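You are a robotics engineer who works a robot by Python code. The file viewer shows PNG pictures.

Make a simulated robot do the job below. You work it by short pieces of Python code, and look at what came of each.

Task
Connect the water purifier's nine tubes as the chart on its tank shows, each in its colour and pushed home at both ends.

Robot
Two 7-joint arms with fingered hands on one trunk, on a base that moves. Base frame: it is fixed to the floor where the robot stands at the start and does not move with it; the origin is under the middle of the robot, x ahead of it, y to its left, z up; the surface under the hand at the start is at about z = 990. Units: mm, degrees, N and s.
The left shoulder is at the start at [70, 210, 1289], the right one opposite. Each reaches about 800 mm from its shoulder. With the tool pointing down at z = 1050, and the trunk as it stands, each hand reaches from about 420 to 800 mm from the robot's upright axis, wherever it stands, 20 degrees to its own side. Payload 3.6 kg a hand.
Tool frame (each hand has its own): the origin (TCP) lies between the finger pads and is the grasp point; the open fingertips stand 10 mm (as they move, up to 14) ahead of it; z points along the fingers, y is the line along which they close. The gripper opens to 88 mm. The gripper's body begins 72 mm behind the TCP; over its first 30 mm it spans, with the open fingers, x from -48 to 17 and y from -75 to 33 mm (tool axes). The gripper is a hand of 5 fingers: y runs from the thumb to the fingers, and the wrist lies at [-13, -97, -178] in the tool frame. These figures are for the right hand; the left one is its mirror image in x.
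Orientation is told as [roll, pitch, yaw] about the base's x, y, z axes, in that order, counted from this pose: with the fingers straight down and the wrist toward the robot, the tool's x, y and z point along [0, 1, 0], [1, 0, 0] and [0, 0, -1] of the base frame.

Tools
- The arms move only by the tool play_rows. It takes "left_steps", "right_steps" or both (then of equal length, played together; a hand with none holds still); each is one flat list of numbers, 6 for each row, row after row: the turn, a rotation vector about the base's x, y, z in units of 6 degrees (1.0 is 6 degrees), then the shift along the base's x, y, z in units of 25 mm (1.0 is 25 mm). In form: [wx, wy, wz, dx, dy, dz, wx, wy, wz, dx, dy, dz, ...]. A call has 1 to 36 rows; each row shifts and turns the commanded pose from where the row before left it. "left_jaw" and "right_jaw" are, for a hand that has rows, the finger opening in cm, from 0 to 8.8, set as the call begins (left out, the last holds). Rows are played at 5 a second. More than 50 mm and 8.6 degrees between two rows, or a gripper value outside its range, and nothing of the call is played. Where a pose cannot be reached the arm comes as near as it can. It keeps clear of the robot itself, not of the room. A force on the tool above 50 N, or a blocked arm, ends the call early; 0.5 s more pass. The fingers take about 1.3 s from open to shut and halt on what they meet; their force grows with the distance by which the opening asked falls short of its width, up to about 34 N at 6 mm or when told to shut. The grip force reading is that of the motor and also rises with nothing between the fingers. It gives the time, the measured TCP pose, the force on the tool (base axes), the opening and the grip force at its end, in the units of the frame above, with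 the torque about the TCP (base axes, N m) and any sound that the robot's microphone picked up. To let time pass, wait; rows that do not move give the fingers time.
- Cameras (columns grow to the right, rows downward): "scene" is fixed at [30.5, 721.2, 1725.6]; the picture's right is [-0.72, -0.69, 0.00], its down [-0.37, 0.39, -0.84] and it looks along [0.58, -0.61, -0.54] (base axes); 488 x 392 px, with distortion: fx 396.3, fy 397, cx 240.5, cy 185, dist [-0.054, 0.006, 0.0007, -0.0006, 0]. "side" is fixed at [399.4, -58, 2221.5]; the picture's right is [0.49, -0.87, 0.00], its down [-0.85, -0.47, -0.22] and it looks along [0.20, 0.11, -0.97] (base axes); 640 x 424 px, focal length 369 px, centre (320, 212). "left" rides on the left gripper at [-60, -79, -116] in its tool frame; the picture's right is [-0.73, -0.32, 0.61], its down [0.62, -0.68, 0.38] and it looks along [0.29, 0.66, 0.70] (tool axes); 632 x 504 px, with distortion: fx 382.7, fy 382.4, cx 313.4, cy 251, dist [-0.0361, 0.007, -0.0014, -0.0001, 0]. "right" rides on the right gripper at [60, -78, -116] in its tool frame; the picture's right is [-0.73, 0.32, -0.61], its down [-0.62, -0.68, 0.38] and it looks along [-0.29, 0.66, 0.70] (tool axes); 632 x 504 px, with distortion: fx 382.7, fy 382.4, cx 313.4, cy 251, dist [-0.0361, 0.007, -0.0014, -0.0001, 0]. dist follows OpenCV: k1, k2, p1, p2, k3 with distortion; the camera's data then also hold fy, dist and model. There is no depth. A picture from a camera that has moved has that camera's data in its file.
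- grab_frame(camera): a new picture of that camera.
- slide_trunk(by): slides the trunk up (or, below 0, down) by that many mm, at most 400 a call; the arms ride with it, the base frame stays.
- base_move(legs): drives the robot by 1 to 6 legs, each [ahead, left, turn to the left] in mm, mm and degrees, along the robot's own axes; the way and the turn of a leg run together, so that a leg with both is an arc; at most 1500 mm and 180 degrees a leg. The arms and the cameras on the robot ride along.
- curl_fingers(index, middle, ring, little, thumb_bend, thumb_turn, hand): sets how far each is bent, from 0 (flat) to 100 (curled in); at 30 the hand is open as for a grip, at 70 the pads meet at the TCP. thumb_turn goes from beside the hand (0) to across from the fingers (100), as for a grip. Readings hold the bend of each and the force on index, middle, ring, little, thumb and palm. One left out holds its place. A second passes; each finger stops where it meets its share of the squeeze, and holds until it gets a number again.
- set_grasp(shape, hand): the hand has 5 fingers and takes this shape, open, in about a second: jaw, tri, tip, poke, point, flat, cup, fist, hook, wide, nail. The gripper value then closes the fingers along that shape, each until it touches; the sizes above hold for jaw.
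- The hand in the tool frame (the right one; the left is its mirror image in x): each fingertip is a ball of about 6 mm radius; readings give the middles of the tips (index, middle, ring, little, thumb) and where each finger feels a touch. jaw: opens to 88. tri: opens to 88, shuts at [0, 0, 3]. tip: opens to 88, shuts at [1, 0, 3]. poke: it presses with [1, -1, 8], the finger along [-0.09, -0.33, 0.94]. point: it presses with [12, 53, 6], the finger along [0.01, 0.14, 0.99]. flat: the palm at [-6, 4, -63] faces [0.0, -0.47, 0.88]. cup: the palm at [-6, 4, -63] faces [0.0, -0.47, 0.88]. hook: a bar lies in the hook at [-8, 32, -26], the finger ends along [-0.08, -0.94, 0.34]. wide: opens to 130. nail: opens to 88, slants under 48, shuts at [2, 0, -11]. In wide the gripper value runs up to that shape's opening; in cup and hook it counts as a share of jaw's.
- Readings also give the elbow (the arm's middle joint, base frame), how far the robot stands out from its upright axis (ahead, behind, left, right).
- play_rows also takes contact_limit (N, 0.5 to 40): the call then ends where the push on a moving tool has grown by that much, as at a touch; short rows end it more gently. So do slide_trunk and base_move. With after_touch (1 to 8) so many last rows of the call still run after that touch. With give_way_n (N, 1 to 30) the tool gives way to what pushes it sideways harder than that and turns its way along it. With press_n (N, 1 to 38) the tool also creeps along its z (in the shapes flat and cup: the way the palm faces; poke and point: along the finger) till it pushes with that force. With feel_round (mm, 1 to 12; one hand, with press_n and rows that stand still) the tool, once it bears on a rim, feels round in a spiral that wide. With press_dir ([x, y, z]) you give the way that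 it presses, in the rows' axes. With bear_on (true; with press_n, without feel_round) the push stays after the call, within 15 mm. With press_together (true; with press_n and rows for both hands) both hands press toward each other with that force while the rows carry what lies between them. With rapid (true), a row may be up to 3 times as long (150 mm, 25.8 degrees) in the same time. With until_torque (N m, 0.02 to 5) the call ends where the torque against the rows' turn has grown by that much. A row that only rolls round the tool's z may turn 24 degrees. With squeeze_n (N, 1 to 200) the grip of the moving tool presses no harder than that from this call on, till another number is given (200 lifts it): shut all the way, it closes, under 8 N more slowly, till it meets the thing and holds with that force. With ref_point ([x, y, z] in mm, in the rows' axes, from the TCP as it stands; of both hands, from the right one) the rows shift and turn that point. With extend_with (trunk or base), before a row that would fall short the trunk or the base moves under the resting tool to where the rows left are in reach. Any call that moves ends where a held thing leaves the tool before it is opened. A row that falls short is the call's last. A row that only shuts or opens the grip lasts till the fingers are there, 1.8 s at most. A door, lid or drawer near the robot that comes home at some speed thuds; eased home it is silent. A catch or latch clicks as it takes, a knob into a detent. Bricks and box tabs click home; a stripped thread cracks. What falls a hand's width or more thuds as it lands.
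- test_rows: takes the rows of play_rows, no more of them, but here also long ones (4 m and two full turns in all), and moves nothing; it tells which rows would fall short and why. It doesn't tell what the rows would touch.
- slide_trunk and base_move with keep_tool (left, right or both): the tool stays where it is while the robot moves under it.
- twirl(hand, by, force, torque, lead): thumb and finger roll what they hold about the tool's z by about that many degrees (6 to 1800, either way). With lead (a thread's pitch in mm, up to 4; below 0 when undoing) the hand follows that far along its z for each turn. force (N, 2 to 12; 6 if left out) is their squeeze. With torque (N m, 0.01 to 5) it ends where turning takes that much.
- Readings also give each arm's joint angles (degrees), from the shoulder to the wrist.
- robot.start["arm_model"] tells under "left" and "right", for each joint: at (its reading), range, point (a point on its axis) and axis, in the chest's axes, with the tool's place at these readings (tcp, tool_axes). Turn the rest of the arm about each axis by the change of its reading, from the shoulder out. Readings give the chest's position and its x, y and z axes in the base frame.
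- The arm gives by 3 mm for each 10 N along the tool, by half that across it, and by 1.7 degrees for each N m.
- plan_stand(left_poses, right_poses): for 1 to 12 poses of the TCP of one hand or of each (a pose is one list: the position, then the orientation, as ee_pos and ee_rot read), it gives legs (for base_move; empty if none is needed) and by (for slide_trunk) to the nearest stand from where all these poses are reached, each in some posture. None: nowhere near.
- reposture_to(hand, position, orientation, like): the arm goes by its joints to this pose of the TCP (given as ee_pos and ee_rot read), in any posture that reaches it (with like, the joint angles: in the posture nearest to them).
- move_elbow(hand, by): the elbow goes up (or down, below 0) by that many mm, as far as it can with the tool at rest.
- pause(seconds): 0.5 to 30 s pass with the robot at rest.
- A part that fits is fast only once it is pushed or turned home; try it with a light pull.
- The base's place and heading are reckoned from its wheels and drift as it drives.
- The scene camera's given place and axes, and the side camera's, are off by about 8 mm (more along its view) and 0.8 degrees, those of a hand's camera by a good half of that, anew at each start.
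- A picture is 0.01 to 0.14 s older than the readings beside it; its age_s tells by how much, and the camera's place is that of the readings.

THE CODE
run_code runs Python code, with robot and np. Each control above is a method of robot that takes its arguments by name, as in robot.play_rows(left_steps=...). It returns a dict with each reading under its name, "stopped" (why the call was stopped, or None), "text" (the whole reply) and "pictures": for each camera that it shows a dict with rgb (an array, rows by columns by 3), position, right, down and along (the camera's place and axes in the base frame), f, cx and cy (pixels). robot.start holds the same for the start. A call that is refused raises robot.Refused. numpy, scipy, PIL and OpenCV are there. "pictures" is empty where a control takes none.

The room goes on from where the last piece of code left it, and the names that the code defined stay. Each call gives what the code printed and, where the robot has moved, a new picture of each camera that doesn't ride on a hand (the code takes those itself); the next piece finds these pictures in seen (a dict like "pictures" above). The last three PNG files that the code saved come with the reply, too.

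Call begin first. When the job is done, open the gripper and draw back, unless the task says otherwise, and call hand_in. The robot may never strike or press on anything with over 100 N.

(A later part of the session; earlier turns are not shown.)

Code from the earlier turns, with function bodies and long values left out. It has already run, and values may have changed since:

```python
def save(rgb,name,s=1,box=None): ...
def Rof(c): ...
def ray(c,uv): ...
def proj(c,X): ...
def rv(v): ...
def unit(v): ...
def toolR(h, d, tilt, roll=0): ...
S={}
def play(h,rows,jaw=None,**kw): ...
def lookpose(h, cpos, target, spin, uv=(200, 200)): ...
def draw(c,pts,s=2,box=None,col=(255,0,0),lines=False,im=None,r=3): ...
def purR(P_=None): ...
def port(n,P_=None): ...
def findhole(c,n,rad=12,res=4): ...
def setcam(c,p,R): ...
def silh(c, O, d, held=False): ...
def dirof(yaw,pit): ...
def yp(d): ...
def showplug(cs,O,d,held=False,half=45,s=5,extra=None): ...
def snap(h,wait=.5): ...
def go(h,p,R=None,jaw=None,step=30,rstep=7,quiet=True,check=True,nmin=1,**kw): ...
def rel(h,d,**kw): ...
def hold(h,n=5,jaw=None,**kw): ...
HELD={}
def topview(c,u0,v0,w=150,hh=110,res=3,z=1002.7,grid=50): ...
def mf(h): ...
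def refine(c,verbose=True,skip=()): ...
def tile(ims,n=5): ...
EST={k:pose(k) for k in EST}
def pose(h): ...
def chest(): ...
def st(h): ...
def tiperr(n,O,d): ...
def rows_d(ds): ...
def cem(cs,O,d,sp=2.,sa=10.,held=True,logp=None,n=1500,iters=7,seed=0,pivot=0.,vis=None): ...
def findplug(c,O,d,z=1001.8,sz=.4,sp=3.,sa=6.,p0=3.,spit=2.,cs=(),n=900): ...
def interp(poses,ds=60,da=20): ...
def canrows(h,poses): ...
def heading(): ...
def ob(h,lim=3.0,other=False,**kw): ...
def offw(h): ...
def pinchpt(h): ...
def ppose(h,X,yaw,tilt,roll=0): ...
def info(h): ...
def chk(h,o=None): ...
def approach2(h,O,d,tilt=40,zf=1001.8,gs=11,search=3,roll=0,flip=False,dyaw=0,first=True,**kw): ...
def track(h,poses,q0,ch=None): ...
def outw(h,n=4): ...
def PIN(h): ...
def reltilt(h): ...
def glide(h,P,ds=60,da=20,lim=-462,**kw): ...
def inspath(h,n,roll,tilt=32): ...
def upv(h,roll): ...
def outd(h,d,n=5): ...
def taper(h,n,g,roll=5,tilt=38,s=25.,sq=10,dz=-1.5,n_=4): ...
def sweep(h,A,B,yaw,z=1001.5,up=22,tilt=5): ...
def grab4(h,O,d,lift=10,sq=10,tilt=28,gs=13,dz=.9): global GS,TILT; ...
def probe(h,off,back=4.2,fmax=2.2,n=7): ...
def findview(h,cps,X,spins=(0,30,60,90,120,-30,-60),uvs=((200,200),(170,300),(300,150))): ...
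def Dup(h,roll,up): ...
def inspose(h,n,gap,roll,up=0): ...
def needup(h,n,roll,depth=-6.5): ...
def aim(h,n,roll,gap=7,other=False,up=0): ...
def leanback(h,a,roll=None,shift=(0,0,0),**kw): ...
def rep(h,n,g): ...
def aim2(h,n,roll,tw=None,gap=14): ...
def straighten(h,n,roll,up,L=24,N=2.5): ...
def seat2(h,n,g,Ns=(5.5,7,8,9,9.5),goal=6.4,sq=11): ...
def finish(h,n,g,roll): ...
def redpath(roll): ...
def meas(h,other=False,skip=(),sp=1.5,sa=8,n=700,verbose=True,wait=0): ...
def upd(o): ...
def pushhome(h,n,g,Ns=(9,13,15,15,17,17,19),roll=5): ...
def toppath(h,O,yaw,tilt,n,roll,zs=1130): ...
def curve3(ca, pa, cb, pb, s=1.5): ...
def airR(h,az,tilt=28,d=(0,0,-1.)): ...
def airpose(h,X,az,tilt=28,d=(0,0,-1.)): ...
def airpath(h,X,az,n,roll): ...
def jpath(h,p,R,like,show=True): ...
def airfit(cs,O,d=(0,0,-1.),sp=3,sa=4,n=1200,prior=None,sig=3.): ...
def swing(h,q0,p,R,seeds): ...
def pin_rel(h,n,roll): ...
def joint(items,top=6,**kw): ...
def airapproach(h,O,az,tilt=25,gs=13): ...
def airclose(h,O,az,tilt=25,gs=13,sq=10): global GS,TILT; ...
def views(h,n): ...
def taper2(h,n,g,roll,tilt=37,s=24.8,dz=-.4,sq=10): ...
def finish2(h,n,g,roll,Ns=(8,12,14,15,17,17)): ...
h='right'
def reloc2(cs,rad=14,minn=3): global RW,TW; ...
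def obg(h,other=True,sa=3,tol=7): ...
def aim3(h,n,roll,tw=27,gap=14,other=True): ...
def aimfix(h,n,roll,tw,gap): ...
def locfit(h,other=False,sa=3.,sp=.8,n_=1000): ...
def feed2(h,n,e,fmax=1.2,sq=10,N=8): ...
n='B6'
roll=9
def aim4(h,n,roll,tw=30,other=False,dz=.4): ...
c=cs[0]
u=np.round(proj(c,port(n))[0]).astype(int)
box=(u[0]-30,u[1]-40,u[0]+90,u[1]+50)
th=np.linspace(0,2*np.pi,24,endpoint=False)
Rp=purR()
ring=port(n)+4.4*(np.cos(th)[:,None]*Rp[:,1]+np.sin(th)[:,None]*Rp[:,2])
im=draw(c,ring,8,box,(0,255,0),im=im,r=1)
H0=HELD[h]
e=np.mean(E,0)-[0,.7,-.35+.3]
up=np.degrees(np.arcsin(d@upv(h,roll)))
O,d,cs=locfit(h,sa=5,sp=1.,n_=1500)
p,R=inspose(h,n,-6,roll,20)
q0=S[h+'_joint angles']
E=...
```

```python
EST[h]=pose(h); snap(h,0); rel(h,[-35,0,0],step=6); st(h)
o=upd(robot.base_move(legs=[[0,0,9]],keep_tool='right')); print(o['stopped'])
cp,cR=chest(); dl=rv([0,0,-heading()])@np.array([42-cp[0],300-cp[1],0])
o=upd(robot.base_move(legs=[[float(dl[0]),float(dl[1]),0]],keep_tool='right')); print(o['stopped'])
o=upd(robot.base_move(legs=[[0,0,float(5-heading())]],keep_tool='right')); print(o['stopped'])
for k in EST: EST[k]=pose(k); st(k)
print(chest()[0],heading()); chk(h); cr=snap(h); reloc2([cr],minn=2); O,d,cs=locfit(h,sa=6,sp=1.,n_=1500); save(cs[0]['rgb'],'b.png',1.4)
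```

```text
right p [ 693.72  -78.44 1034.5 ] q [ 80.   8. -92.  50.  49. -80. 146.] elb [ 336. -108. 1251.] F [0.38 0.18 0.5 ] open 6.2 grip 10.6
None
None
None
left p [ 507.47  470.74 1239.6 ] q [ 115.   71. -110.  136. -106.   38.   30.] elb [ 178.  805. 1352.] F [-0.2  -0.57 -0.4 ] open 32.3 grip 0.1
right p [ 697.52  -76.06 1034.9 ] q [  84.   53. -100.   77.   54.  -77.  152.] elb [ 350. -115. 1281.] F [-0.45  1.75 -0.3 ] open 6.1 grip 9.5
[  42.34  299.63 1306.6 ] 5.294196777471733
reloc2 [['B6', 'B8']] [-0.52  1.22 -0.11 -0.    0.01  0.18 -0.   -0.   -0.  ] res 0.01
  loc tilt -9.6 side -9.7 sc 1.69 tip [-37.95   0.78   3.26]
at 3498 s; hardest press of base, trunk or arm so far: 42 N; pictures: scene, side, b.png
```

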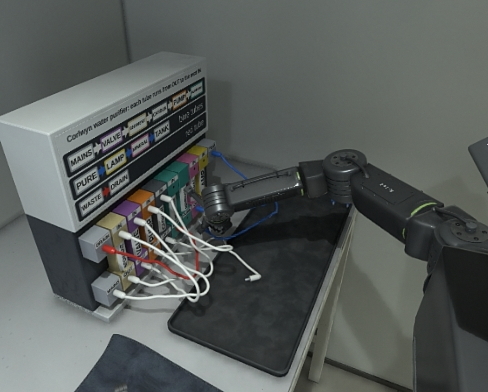

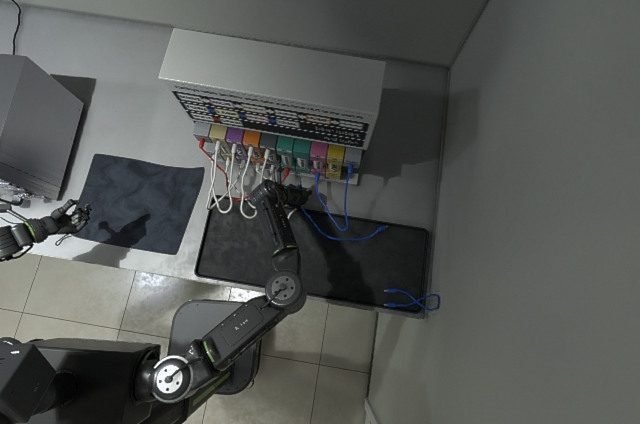

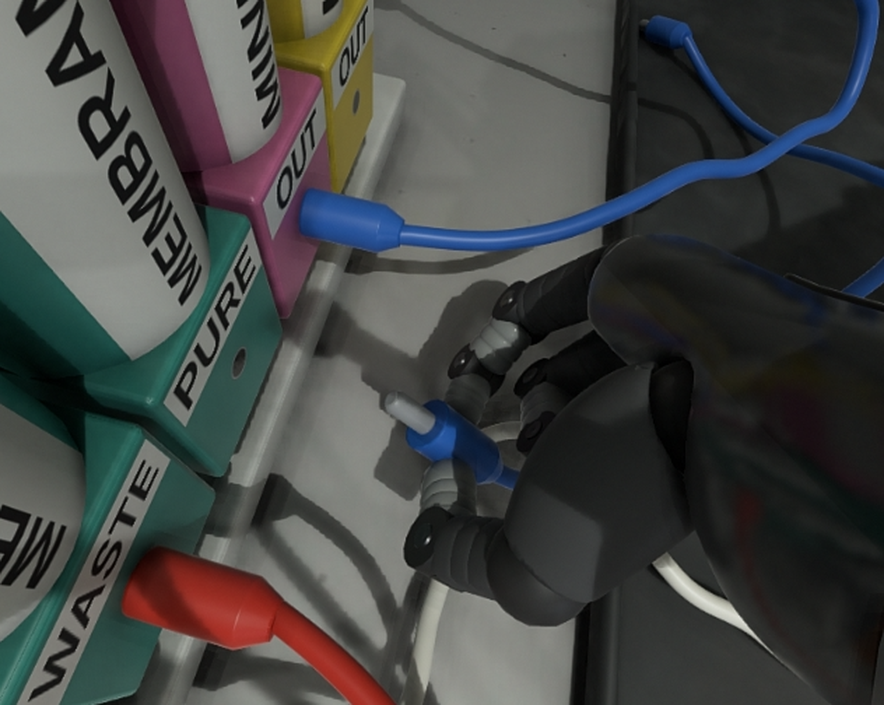

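```python
ims=[]; P=[ppose(h,(640,-90,1040),0,30,9),ppose(h,(585,-105,1025),8,30,5)]
ok,t=canrows(h,P+[ppose(h,(585,-105,1003),8,30,5)]); print(ok,t)
for p,R in interp([EST[h]]+P,40,10)[1:]: go(h,p,R,step=8,rstep=3)
O,d,cs=locfit(h,sa=8,sp=1.,n_=1500); ims.append(showplug(cs,O,d,True))
for z in (1015,1009,1005,1003):
    snap(h,0); rel(h,[0,0,z-pinchpt(h)[2]],step=2); hold(h,2); O,d,cs=locfit(h,sa=10,sp=1.,n_=1500); ims.append(showplug(cs,O,d,True)); print(np.round(pinchpt(h),1),np.round(mf(h),1),np.round(yp(d)),'out %.1f'%offw(h))
    if mf(h)[2]>2: break
save(tile(ims,5),'a.png',.5); info(h)
```

```text
True every row is in reach
  loc tilt -10.0 side -2.0 sc 1.84 tip [-148.1   -22.05  -15.66]
  loc tilt -4.5 side -10.1 sc 1.95 tip [-147.06  -17.82  -28.64]
[ 585.6 -102.9 1014.8] [0.7 0.8 0.7] [17. 35.] out -2.1
  loc tilt 5.7 side -11.0 sc 1.88 tip [-146.6   -16.39  -39.06]
[ 583.8 -102.7 1008.1] [1.5 0.8 0.7] [18. 25.] out -2.0
  loc tilt 10.0 side -10.8 sc 1.87 tip [-145.99  -16.11  -43.02]
[ 583.6 -102.8 1005.7] [0.9 0.3 0.8] [18. 21.] out -2.0
  loc tilt 13.1 side -10.2 sc 1.81 tip [-143.5   -16.68  -46.5 ]
[ 584.2 -103.2 1003.3] [0.9 0.4 2.3] [17. 17.] out -1.7
   bend [75.0, 100.0] [50.0, 100.0] I [4.5, 6.5, -9.7] M [-7.0, -1.6, -49.3] T [0.4, -12.9, -12.2] ff [10.1, 0.0, 10.1] touch [[3.8, 4.0, -10.1], [0.5, -9.4, -11.1]]
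at 3516 s; hardest press of base, trunk or arm so far: 42 N; pictures: scene, side, a.png
```

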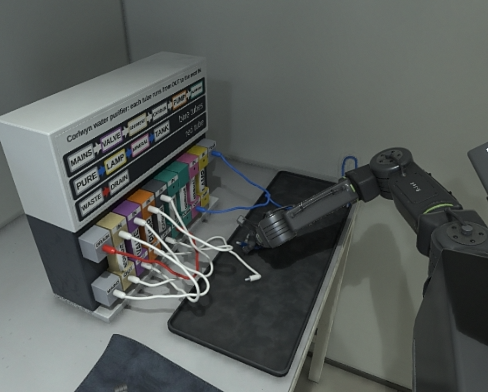

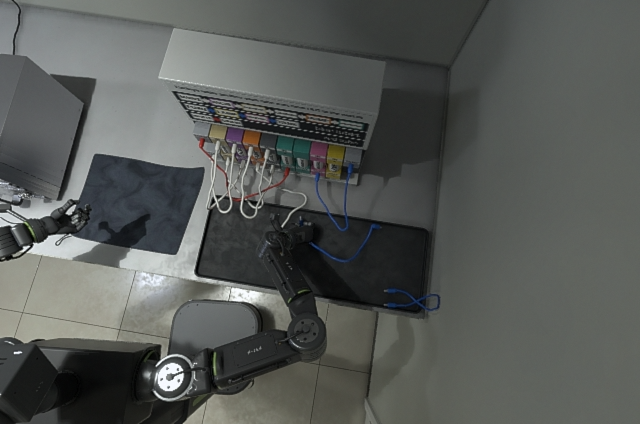

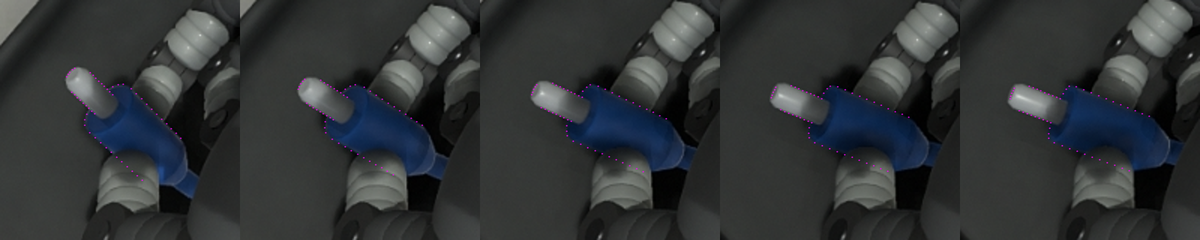

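```python
hold(h,5,jaw=2.4,squeeze_n=20); EST[h]=pose(h); p=EST[h][0]+[0,0,25]
for k in range(2):
    if np.linalg.norm(EST[h][0]-p)>5: go(h,p,step=8,contact_limit=10)
rel(h,[-10,0,15],step=10); c=snap(h); st(h); save(c['rgb'],'a.png',1.5); save(topview(c,570,-120,100,75,res=4,grid=25),'b.png')
```

```text
right p [ 576.61 -103.27 1032.3 ] q [  82.   79. -103.  113.   36.  -74.  148.] elb [ 233. -191. 1284.] F [ 0.47 -0.17 -0.3 ] open 24.9 grip 0.0
at 3523 s; hardest press of base, trunk or arm so far: 42 N; pictures: scene, side, a.png, b.png
```

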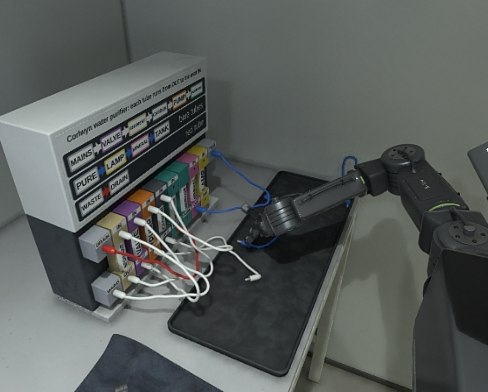

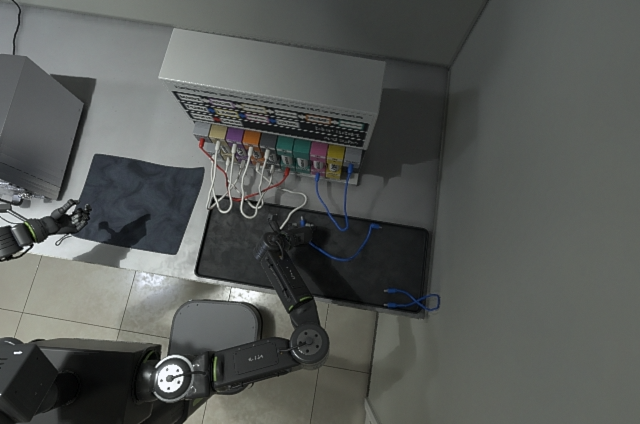

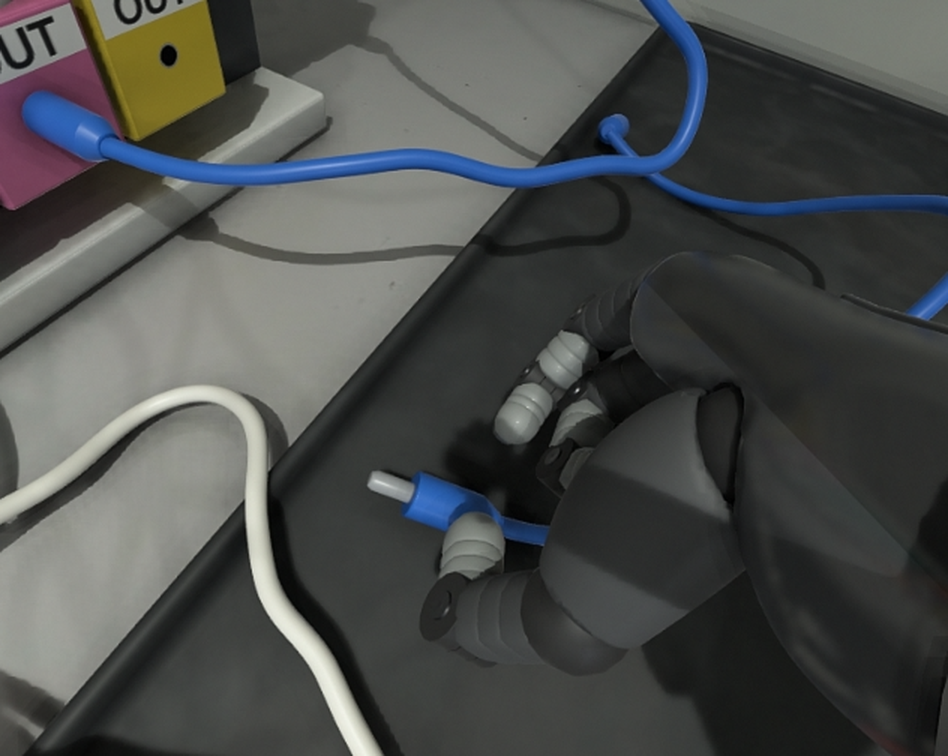

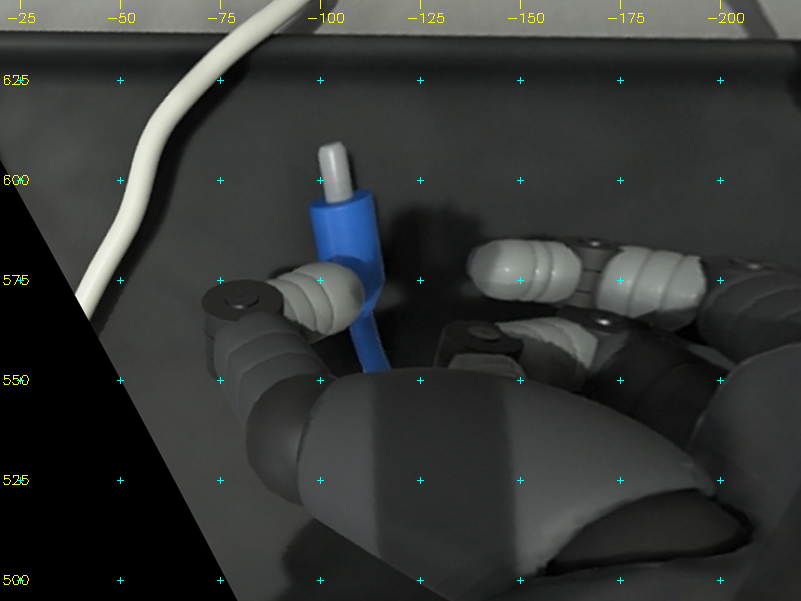

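```python
O,d,sb=findplug(c,np.array([595,-105,1001.8]),dirof(9,3)); hold(h,3,jaw=2.0,squeeze_n=20); ims=[]
X=O-15*d; print(canrows(h,[ppose(h,X+[0,0,16],yp(d)[0],29),ppose(h,X,yp(d)[0],29),ppose(h,(660,-85,1050),2,30,9)]+inspath(h,n,9,30)))
O,d,im=approach2(h,O,d,tilt=29,gs=15,first=False); st(h); save(im,'a.png',.7)
if pinchpt(h)[2]<1004: O,d,cs=grab4(h,O,d,tilt=29,gs=15,dz=1.5,lift=3); save(ims[-1],'b.png',.7)
```

```text
plug [ 594.65 -105.22 1002.1 ] [11.   3.8] score 1.79
(True, 'every row is in reach')
  plug [ 595.49 -106.9  1002.33] [9.4 4.8] score 1.66
  touch 1.3 [0.1, 0.3, 0.0, 0.1, 0.0, 0.0] [None, [-7.2, -0.4, -19.9], None, None, None] z 1001.8
  plug [ 595.79 -107.11 1002.25] [8.3 4.2] score 1.71
right p [ 584.33 -108.11  991.5 ] q [  77.   75. -105.  108.   29.  -72.  150.] elb [ 255. -180. 1270.] F [0.37 1.04 1.6 ] open 20.5 grip 0.1
   z 1003.4 axis 1001.2 [0.0, 0.1, 0.0, 0.0, 0.0]
   ff [0.0, 0.4, 0.0, 0.0, 0.0] op 0.1
   ff [6.8, 0.0, 0.0, 0.0, 7.0] op 7.0
  t3541 tip [ 608.  -107.8 1014.7] yp [2.9 7.6] tilt 21.4 side 6.7 s 15.9 out -4.0 sc 1.67 ff 6.9 0.1 7.1 op 7.0
at 3541 s; hardest press of base, trunk or arm so far: 42 N; pictures: scene, side, a.png, b.png
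```

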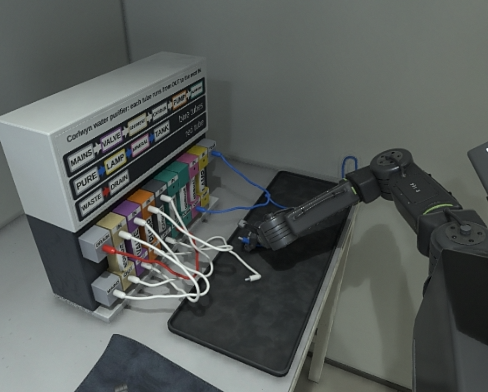

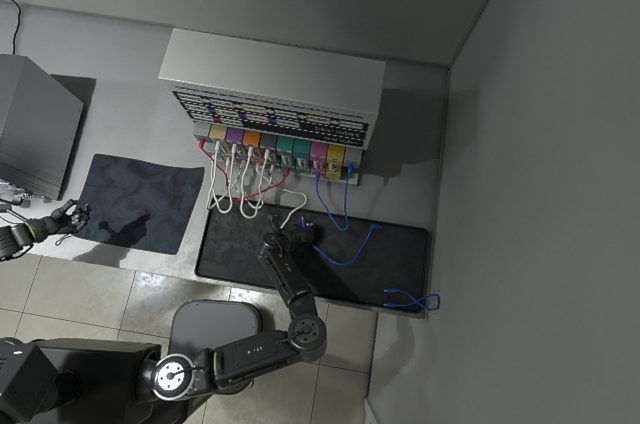

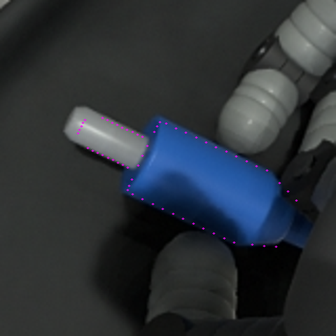

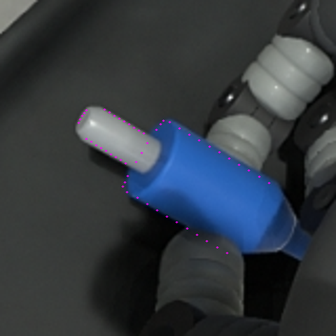

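```python
rel(h,[0,0,-2],step=1); hold(h,6,jaw=2.4,squeeze_n=20); c0=snap(h); info(h); rel(h,[0,0,14],step=4); c1=snap(h); rel(h,[-25,-20,10],step=8); c2=snap(h)
O,d,sb=findplug(c1,np.array([595,-107,1004]),dirof(8,8),z=1003,sz=3,spit=10,p0=6,cs=[c2],n=1800,sa=8)
save(showplug([c0,c1,c2],O,d),'a.png',.9)
```

```text
bend [70.0, 93.0] [50.0, 100.0] I [2.4, 18.0, -11.5] M [-6.9, -3.0, -39.7] T [1.2, -19.6, -12.7] ff [0.1, 0.1, 0.1] touch []
  plug [ 597.41 -105.29 1012.5 ] [14.2 15.6] score 1.93
at 3548 s; hardest press of base, trunk or arm so far: 42 N; pictures: scene, side, a.png
```

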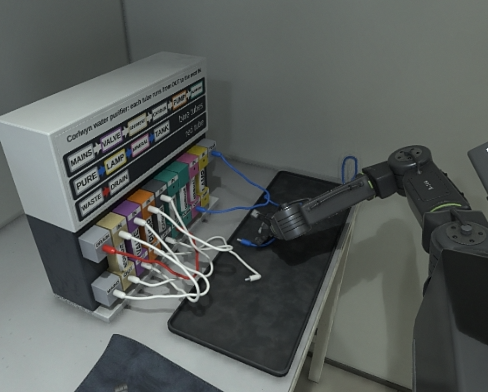

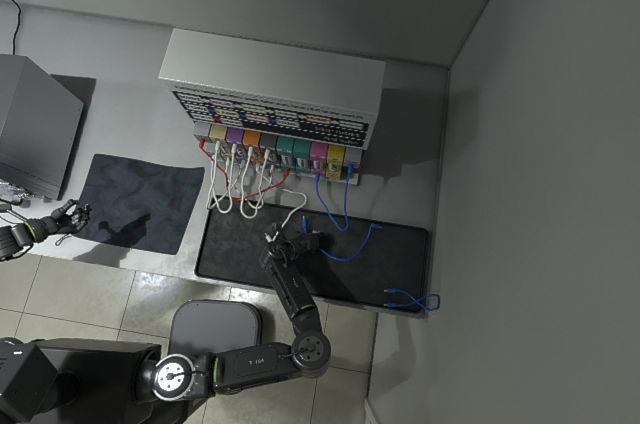

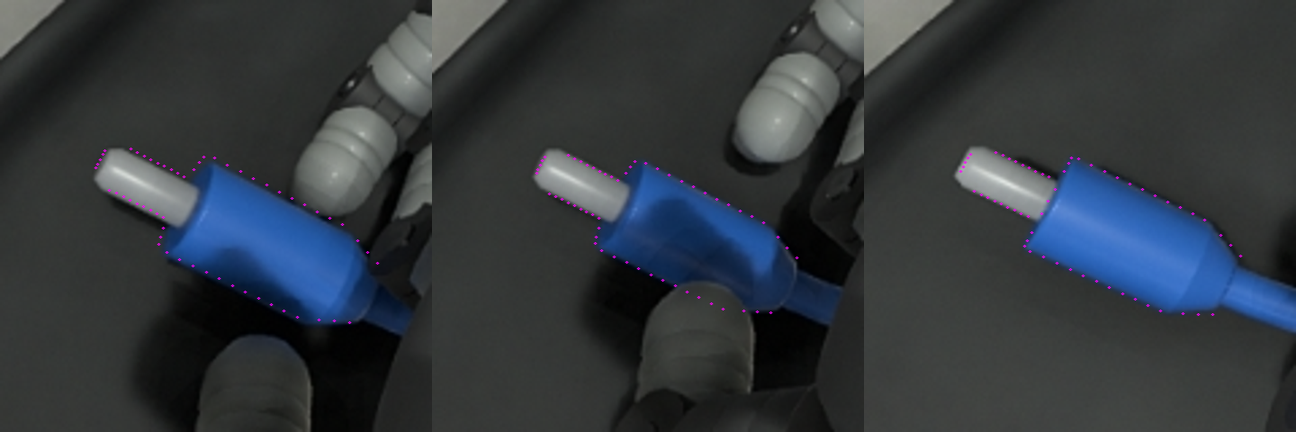

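```python
def plugpose(h,O,d,gs,tilt,roll=0):
    R=toolR(h,d,tilt,roll); return O-gs*d-R@PIN(h),R
for rl in (-15,-10,-5,0):
    p,R=plugpose(h,O,d,14,22,rl); ok,t=canrows(h,[(p+[0,0,22],R),(p,R),ppose(h,(660,-85,1045),0,30,11)]+inspath(h,n,11,30)); print(rl,ok)
    if ok: break
hold(h,3,jaw=2.0,squeeze_n=20); go(h,p+[-6,0,20],R,step=10,rstep=4); c3=snap(h)
O,d,sb=findplug(c3,O,d,z=1009,sz=3,spit=10,p0=14,cs=[c1,c2],n=1800,sp=1.5,sa=4); a=[showplug([c3],O,d)]
p,R=plugpose(h,O,d,14,22,rl); go(h,p+[0,0,7],R,step=4,rstep=2,contact_limit=2.5); c4=snap(h)
O,d,sb=findplug(c4,O,d,z=1009,sz=3,spit=10,p0=14,cs=[c3,c2],n=1800,sp=1,sa=3); a.append(showplug([c4],O,d))
p,R=plugpose(h,O,d,14,22,rl); go(h,p+[0,0,.7],R,step=2,rstep=2,contact_limit=2.5); c5=snap(h); info(h); a.append(showplug([c5],O,d)); print(pinchpt(h),O-14*d); st(h)
save(np.hstack(a),'a.png',.8)
```

```text
-15 True
  plug [ 597.34 -105.33 1012.42] [13.9 15.7] score 2.01
  plug [ 597.57 -106.05 1010.76] [16.1 19.6] score 1.83
STOPPED: stopped in row 5 (right hand): the force on the tool changed by as much as was asked; the 
   bend [71.0, 93.0] [50.0, 100.0] I [2.6, 16.3, -9.9] M [-6.9, -3.0, -39.7] T [2.2, -17.0, -10.6] ff [0.0, 0.3, 0.1] touch []
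[ 584.03 -110.49 1008.  ] [ 584.9  -109.7  1006.05]
right p [ 589.29 -112.41 1000.3 ] q [  80.   72. -119.  110.    4.  -78.  168.] elb [ 266. -174. 1272.] F [0.21 0.88 3.  ] open 19.2 grip 0.0
at 3556 s; hardest press of base, trunk or arm so far: 42 N; pictures: scene, side, a.png
```

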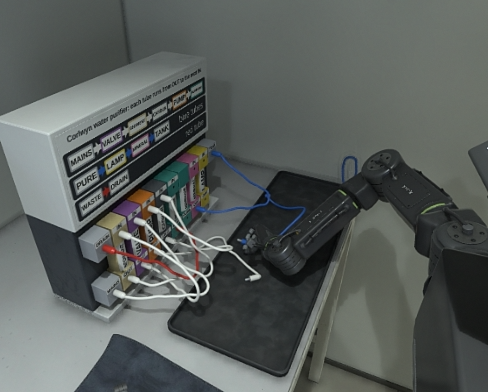

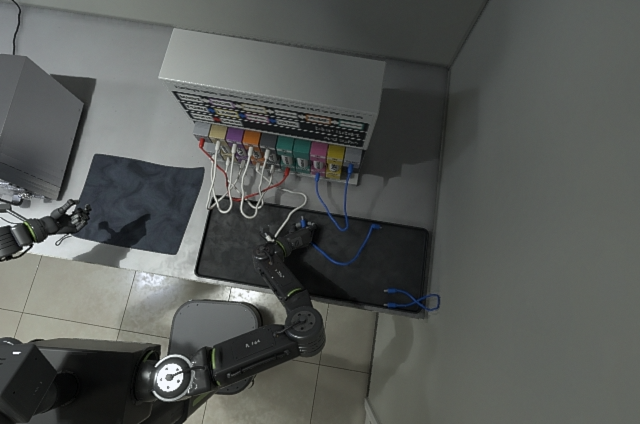

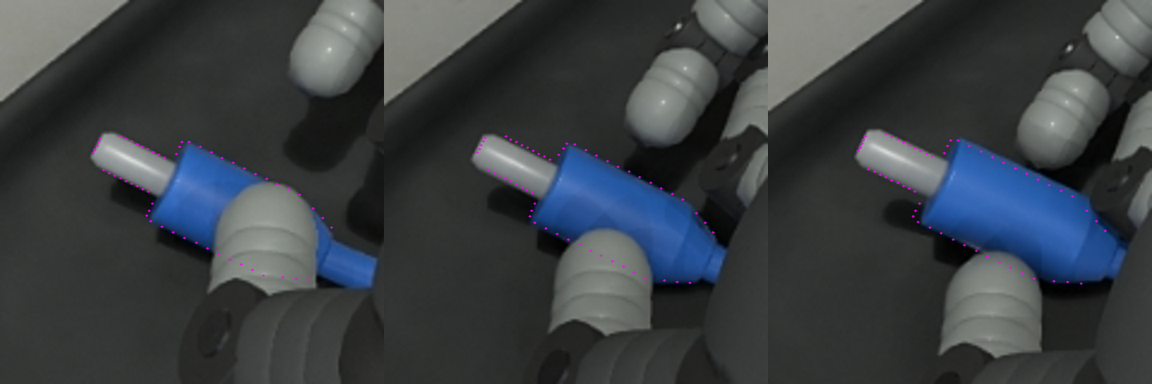

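```python
rel(h,[0,0,.8],step=1); hold(h,8,jaw=0,squeeze_n=11); info(h); print(S[h+'_opening'],outw(h))
HELD.pop(h,None); GS=14; TILT=22; rel(h,[0,0,4],step=3); ims=[]; O,d,cs=ob(h,8); save(ims[-1],'a.png',.8)
```

```text
bend [74.0, 100.0] [50.0, 100.0] I [2.7, 7.6, -11.2] M [-6.8, -1.6, -48.5] T [2.1, -11.9, -11.1] ff [9.7, 0.0, 9.9] touch [[3.2, 6.2, -10.5], [1.3, -8.2, -13.1]]
7.9 -2.3005385570705825
  t3562 tip [ 603.9  -98.7 1031. ] yp [22.6 29. ] tilt 11.0 side -3.2 s 15.2 out -5.1 sc 2.18 ff 8.7 0.1 9.4 op 7.6
at 3562 s; hardest press of base, trunk or arm so far: 42 N; pictures: scene, side, a.png
```

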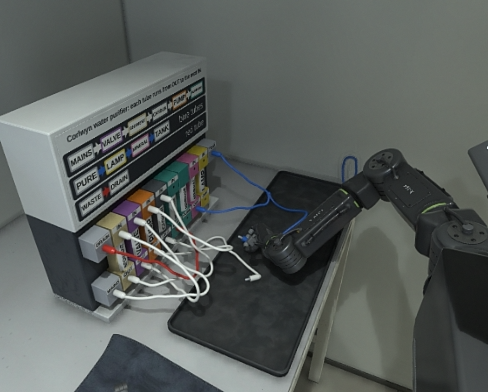

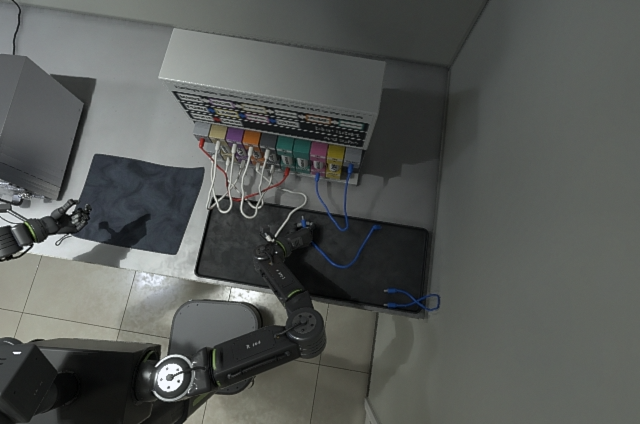

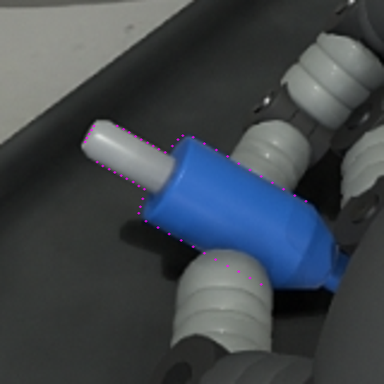

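```python
def regrip(h,du,ds=0,dt=0,sq=11):
    global GS,TILT
    t0_=reltilt(h); hold(h,5,jaw=2.0,squeeze_n=20); p,R=EST[h]; dd=R@HELD[h][1]; U=unit(-R[:,2]-dd*(-R[:,2]@dd)); X=pinchpt(h); Rr=rv(np.cross(dd,U)*dt)
    go(h,X+U*du+dd*ds+Rr@(p-X),Rr@R,step=1.5,rstep=2); hold(h,8,jaw=0,squeeze_n=sq); info(h); print(S[h+'_opening'],outw(h,6))
    HELD.pop(h,None); TILT=t0_+dt; return ob(h,9)
rel(h,[0,0,-2],step=1); O,d,cs=regrip(h,3.2,dt=0); save(ims[-1],'a.png',.8)
```

```text
STOPPED: stopped in row 4 (right hand): the held thing left the tool; the commanded pose is now the
   bend [77.0, 99.0] [52.0, 100.0] I [4.9, 2.0, -12.1] M [-6.7, -2.4, -47.3] T [1.7, -6.5, -13.4] ff [0.0, 0.0, 0.0] touch []
0.2 None
Traceback (most recent call last):
  File "code432", line 6, in <module>
    rel(h,[0,0,-2],step=1); O,d,cs=regrip(h,3.2,dt=0); save(ims[-1],'a.png',.8)
                                   ~~~~~~^^^^^^^^^^^^
  File "code432", line 5, in regrip
    HELD.pop(h,None); TILT=t0_+dt; return ob(h,9)
                                          ~~^^^^^
  File "code78", line 16, in ob
    if ff(h)<1: raise RuntimeError('lost')
                ^^^^^^^^^^^^^^^^^^^^^^^^^^
RuntimeError: lost
at 3570 s; hardest press of base, trunk or arm so far: 42 N; pictures: scene, side
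```

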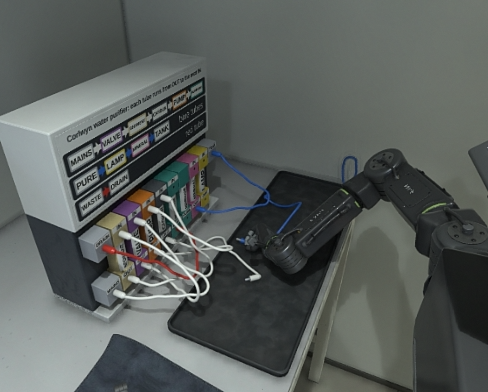

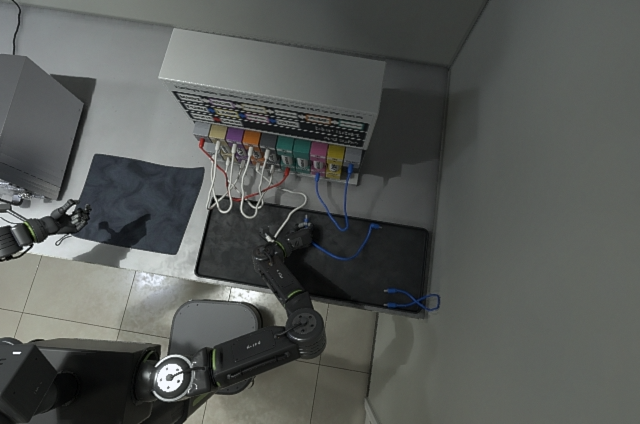

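```python
c0=snap(h); hold(h,6,jaw=2.6,squeeze_n=20); EST[h]=pose(h); rel(h,[0,0,22],step=5,contact_limit=5); c1=snap(h); rel(h,[-25,-20,10],step=8); c2=snap(h)
save(np.hstack([c0['rgb'][200:440,180:440],c1['rgb'][200:440,180:440],c2['rgb'][200:440,180:440]]),'a.png',1.9)
O,d,sb=findplug(c1,np.array([597,-107,1012]),dirof(10,18),z=1008,sz=4,spit=12,p0=16,cs=[c2],n=2000,sa=10,sp=5)
save(showplug([c1,c2],O,d),'b.png',.8)
```

```text
plug [ 598.61 -108.61 1014.26] [19.2 24. ] score 1.68
at 3576 s; hardest press of base, trunk or arm so far: 42 N; pictures: scene, side, a.png, b.png
```

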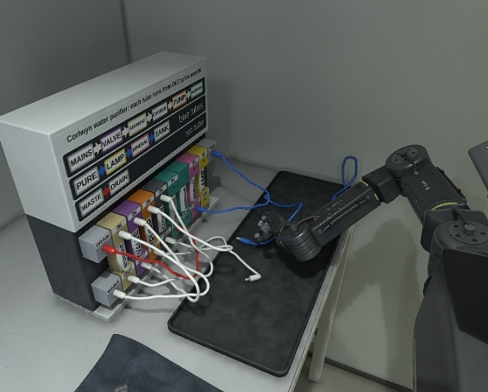

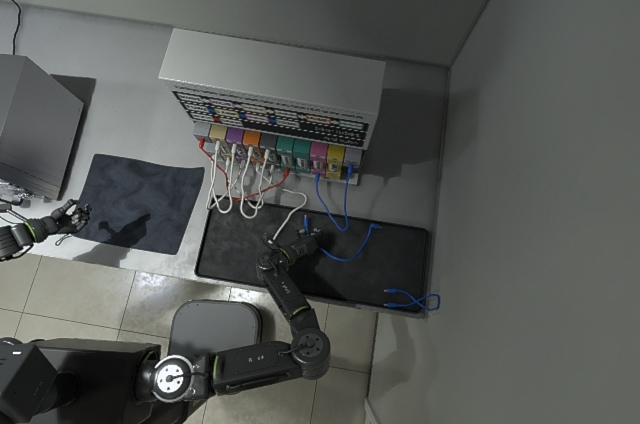

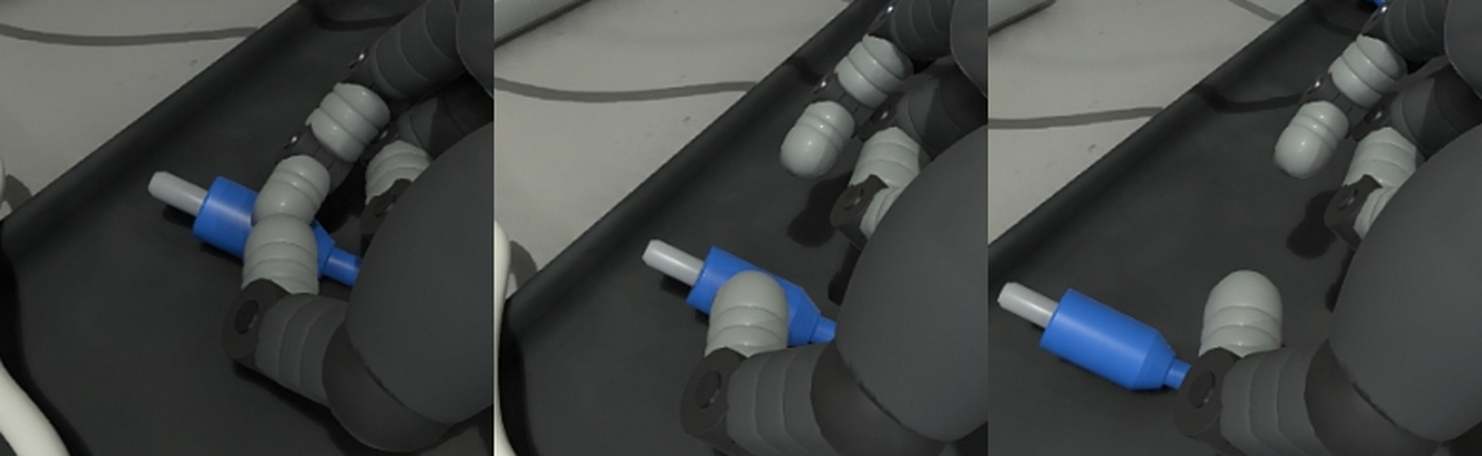

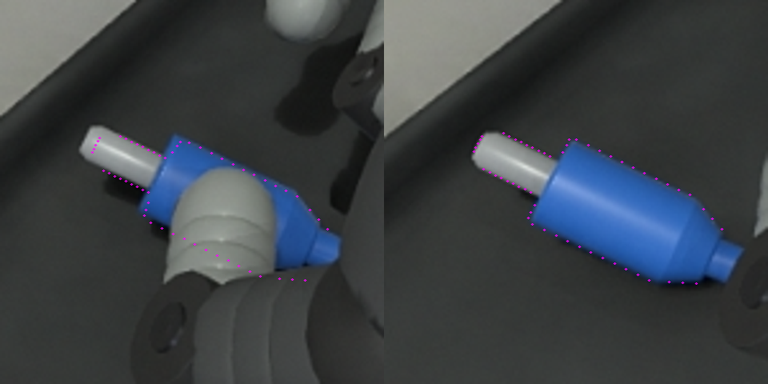

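```python
T=np.array([585,-110,1005.])
p,R=findview(h,[(540,-170,1190),(520,-180,1200),(500,-170,1200)],T,uvs=((200,230),(200,200),(250,150))) if False else (None,None)
def anyview(h,cps,X,zmin=1040,spins=(0,30,60,90,120,-30,-60,150),uvs=((200,230),(170,300),(250,150))):
    for cp in cps:
        for uv in uvs:
            for spin in spins:
                p,R=lookpose(h,np.array(cp,float),np.array(X,float),spin,uv=uv)
                pts=p+np.array([[0,0,5],[0,55,-10],[0,-57,-20],[-48,40,-20],[-48,-40,-70],[-13,-97,-178]])@R.T
                if pts[:,2].min()<zmin or pts[:,0].max()>585: continue
                if canrows(h,[(p,R)])[0]: print('view',cp,uv,spin,np.round(p)); return p,R
    raise RuntimeError('no view')
go(h,*anyview(h,[(520,-170,1200),(500,-170,1200),(500,-150,1220)],T),step=20); cA=snap(h)
go(h,*anyview(h,[(470,-10,1110),(460,-20,1120),(450,-20,1130),(450,-40,1150)],T,zmin=1025),step=20); cB=snap(h)
O,d,sb=findplug(cA,np.array([597,-107,1008]),dirof(12,12),z=1006,sz=5,spit=15,p0=12,cs=[cB],n=2500,sa=10,sp=4)
save(showplug([cA,cB],O,d),'b.png'); save(np.hstack([cA['rgb'],cB['rgb']]),'a.png',1.2)
```

```text
view (520, -170, 1200) (250, 150) 150 [ 557.  -66. 1095.]
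view (470, -10, 1110) (200, 230) -60 [ 531. -132. 1043.]
  plug [ 602.6  -111.23 1011.9 ] [17.  20.5] score 2.17
at 3586 s; hardest press of base, trunk or arm so far: 42 N; pictures: scene, side, b.png, a.png
```

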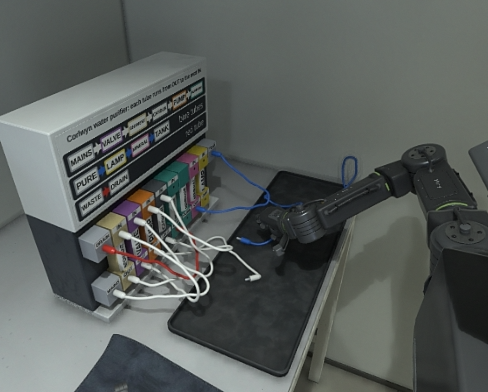

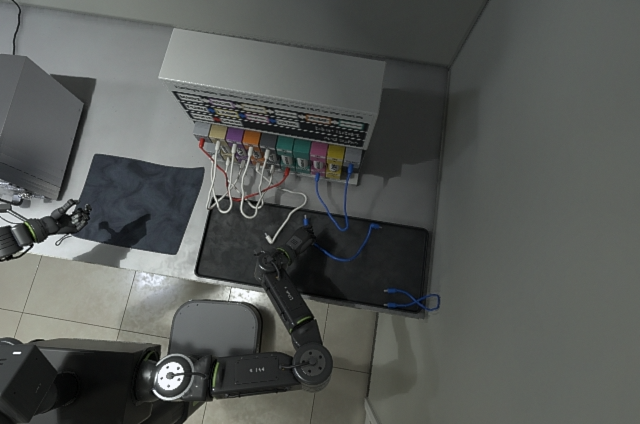

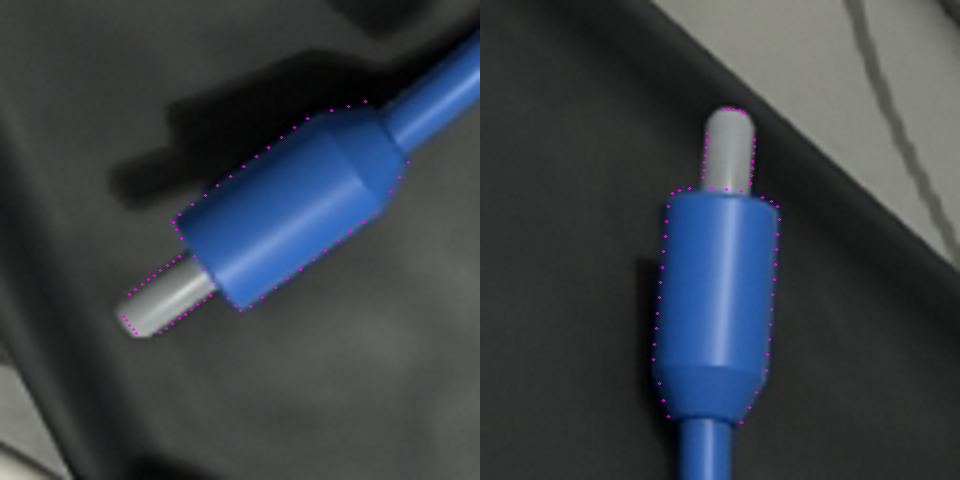

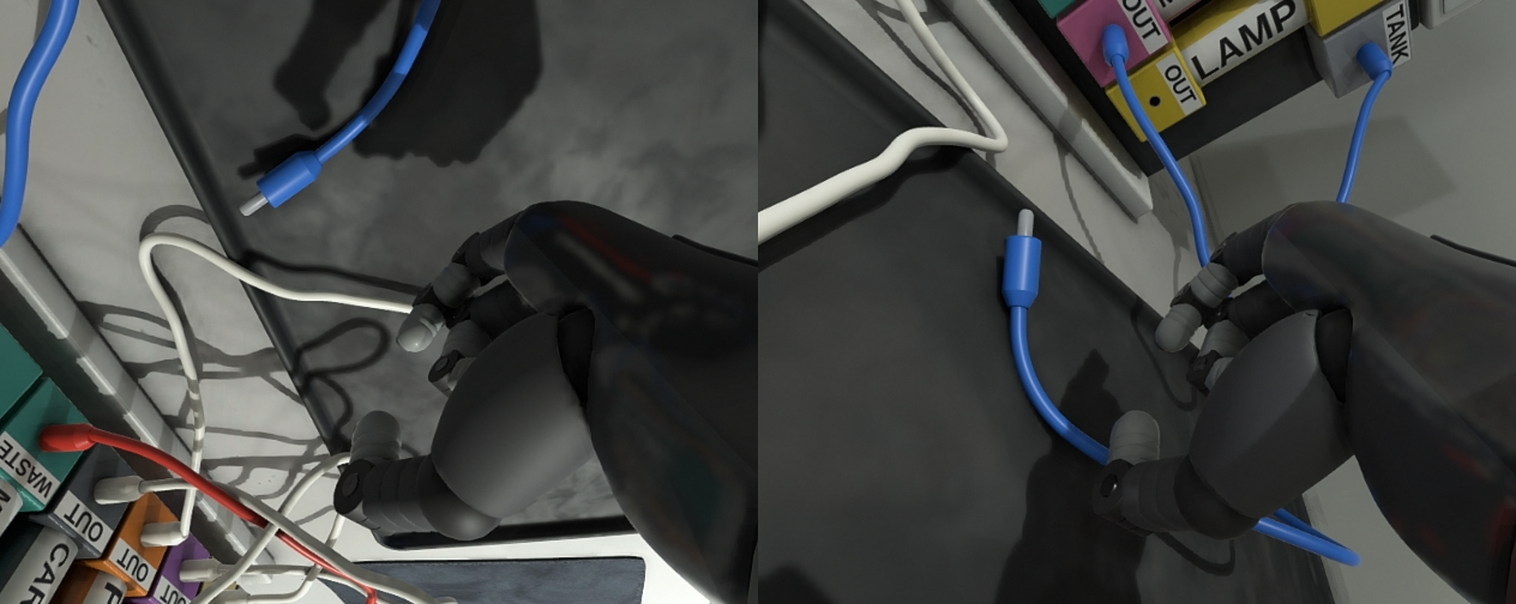

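```python
Ob,db=O.copy(),d.copy(); rl=-12; hold(h,3,jaw=2.0,squeeze_n=20)
p,R=plugpose(h,O,d,12.5,16,rl); P=[(p+[-30,0,45],R),(p+[-4,0,16],R)]; print(canrows(h,P+[(p,R),ppose(h,(660,-85,1045),0,30,12)]+inspath(h,n,12,30)))
glide(h,P); go(h,p+[0,0,7],R,step=4,contact_limit=2.5); c4=snap(h)
lp_=lambda O_,D:-.02*((O_[:,2]-Ob[2])**2/.7**2+np.degrees(np.arccos(np.clip(D@db,-1,1)))**2/2.5**2)
O,d,sb=cem([c4],Ob,db,np.array([1.5,1.5,.7]),2.5,held=False,logp=lp_,n=1500); print(O,yp(d),sb); a=[showplug([c4],O,d)]
p,R=plugpose(h,O,d,12.5,16,rl); go(h,p+[0,0,.3],R,step=2,rstep=2,contact_limit=2.5); c5=snap(h); info(h); a.append(showplug([c5],O,d)); print(pinchpt(h),O-12.5*d,mf(h))
if mf(h)[2]>1.5: rel(h,[0,0,.8],step=1)
hold(h,8,jaw=0,squeeze_n=11); info(h); print(S[h+'_opening'],outw(h,6))
HELD.pop(h,None); GS=12.5; TILT=16; ims=[]; O,d,cs=ob(h,8); a.append(ims[-1]); save(np.hstack(a),'a.png',.8)
```

```text
(True, 'every row is in reach')
[ 600.2  -109.08 1012.05] (np.float64(16.911583698164797), np.float64(20.127217991349813)) 2.11759888650563
   bend [71.0, 93.0] [50.0, 100.0] I [2.4, 16.1, -11.3] M [-6.9, -3.5, -38.8] T [1.3, -15.1, -12.5] ff [0.0, 0.0, 0.1] touch []
[ 589.75 -113.3  1008.99] [ 588.97 -112.49 1007.75] [0.2  0.14 0.13]
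   bend [74.0, 100.0] [50.0, 100.0] I [4.0, 8.9, -9.3] M [-6.2, -2.3, -48.6] T [0.8, -12.0, -11.0] ff [8.7, 0.0, 8.7] touch [[3.2, 4.6, -9.8], [2.7, -7.8, -7.0]]
7.8 2.2846657292311714
  t3601 tip [ 612.2 -103.6 1017.2] yp [19.5 20. ] tilt 15.7 side -2.5 s 12.3 out 1.2 sc 2.14 ff 9.1 0.0 9.1 op 7.6
at 3602 s; hardest press of base, trunk or arm so far: 42 N; pictures: scene, side, a.png
```

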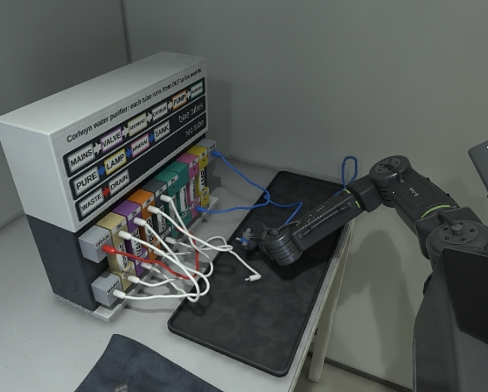

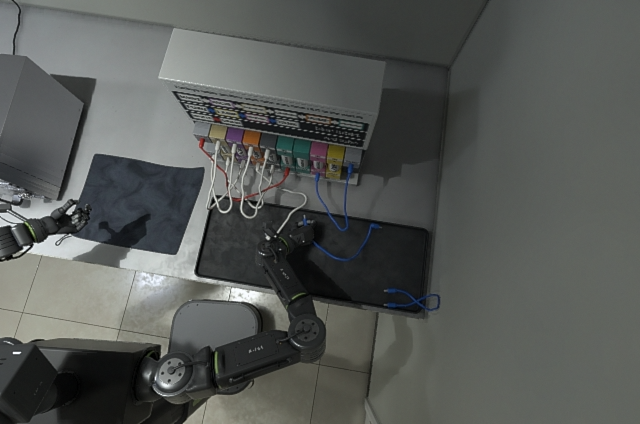

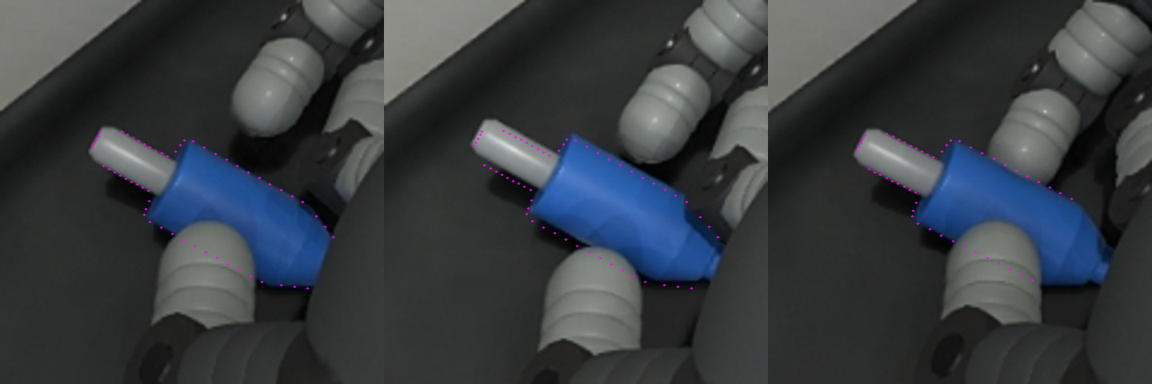

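```python
def fitin(h,c,sa=5,sp=.8,n_=1200):
    O0=c['tp']+c['tR']@HELD[h][0]; d0=c['tR']@HELD[h][1]; X0=O0-13*d0
    lp_=lambda O,D:-.02*(((O-13*D-X0)**2).sum(1)/sp**2+np.degrees(np.arccos(np.clip(D@d0,-1,1)))**2/sa**2)
    O,d,sb=cem([c],O0,d0,sp,sa,held=True,logp=lp_,n=n_,pivot=13); HELD[h]=(c['tR'].T@(O-c['tp']),c['tR'].T@d)
    print('  fit t%.0f tilt %.1f side %.1f sc %.2f'%(S['time'],reltilt(h),np.degrees(np.arcsin(HELD[h][1][1])),sb),'tip',np.round(tiperr(n,O,d),2),'yp',np.round(yp(d))); return O,d
def holeoff(c,n):
    f=findhole(c,n,6)
    if not f: return None
    o,v=ray(c,f[0]); X=port(n); e=(o+v*((X-o)@v))-X; return e    # seen hole minus model hole, across the ray
def shifted(c,e):
    setcam(c,c['position']-e,Rof(c)); c['tp']=c['tp']-e; return c
def ringim(c,O,d,n,s=6):
    u=np.round(proj(c,port(n))[0]).astype(int); box=(u[0]-25,u[1]-40,u[0]+105,u[1]+60) if c['name']=='right' else (u[0]-105,u[1]-40,u[0]+25,u[1]+60)
    th=np.linspace(0,2*np.pi,24,endpoint=False); Rp=purR(); ring=port(n)+4.4*(np.cos(th)[:,None]*Rp[:,1]+np.sin(th)[:,None]*Rp[:,2])
    im=draw(c,silh(c,O,d,True)[0],s,box,(255,0,255),r=1); return draw(c,ring,s,box,(0,255,0),im=im,r=1)
n='B6'; roll=12
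for p,R in [ppose(h,(600,-105,1024),14,34,4),ppose(h,(650,-88,1038),4,31,12)]: go(h,p,R,step=10,rstep=3.5)
c=snap(h,0); O,d=fitin(h,c,sa=8)
p,R=inspose(h,n,24,roll,max(0,29-reltilt(h))); go(h,p,R,step=10,rstep=3); c=snap(h); refine(c); off=c['tp']-pose(h)[0]; O,d=fitin(h,c,sa=8); a=[ringim(c,O,d,n)]; print('off',off,holeoff(c,n))
e=tiperr(n,O,d); assert np.hypot(e[1],e[2])<7
play(h,rows_d([purR()@np.array([-e[0]-6,-e[1],-e[2]+.3])/4]*4)+[[0]*6]*2); c=snap(h,0); shifted(c,c['tp']-pose(h)[0]-off); O,d=fitin(h,c); a.append(ringim(c,O,d,n)); st(h); print(mf(h))
save(np.hstack(a),'a.png')
```

```text
fit t3605 tilt 14.5 side -1.3 sc 1.67 tip [-76.88  -7.84 -17.24] yp [ 2. 16.]
refine ['B8'] [ 0.41  0.14 -0.03  0.   -0.    0.  ] res 0.01
  fit t3607 tilt 13.7 side 1.6 sc 1.60 tip [-22.93  -2.32  -0.68] yp [-7. 14.]
off [ 1.19 -0.04  1.41] [-0.24  0.11 -0.13]
  fit t3609 tilt 13.1 side 2.8 sc 1.72 tip [-4.59  0.42  1.99] yp [-9. 15.]
right p [ 722.95  -75.91 1046.1 ] q [ 77.  52. -85.  72.  48. -76. 138.] elb [ 352. -108. 1253.] F [ 0.02 -0.54  0.1 ] open 7.0 grip 11.1
[ 0.48 -0.59 -0.13]
at 3609 s; hardest press of base, trunk or arm so far: 42 N; pictures: scene, side, a.png
```

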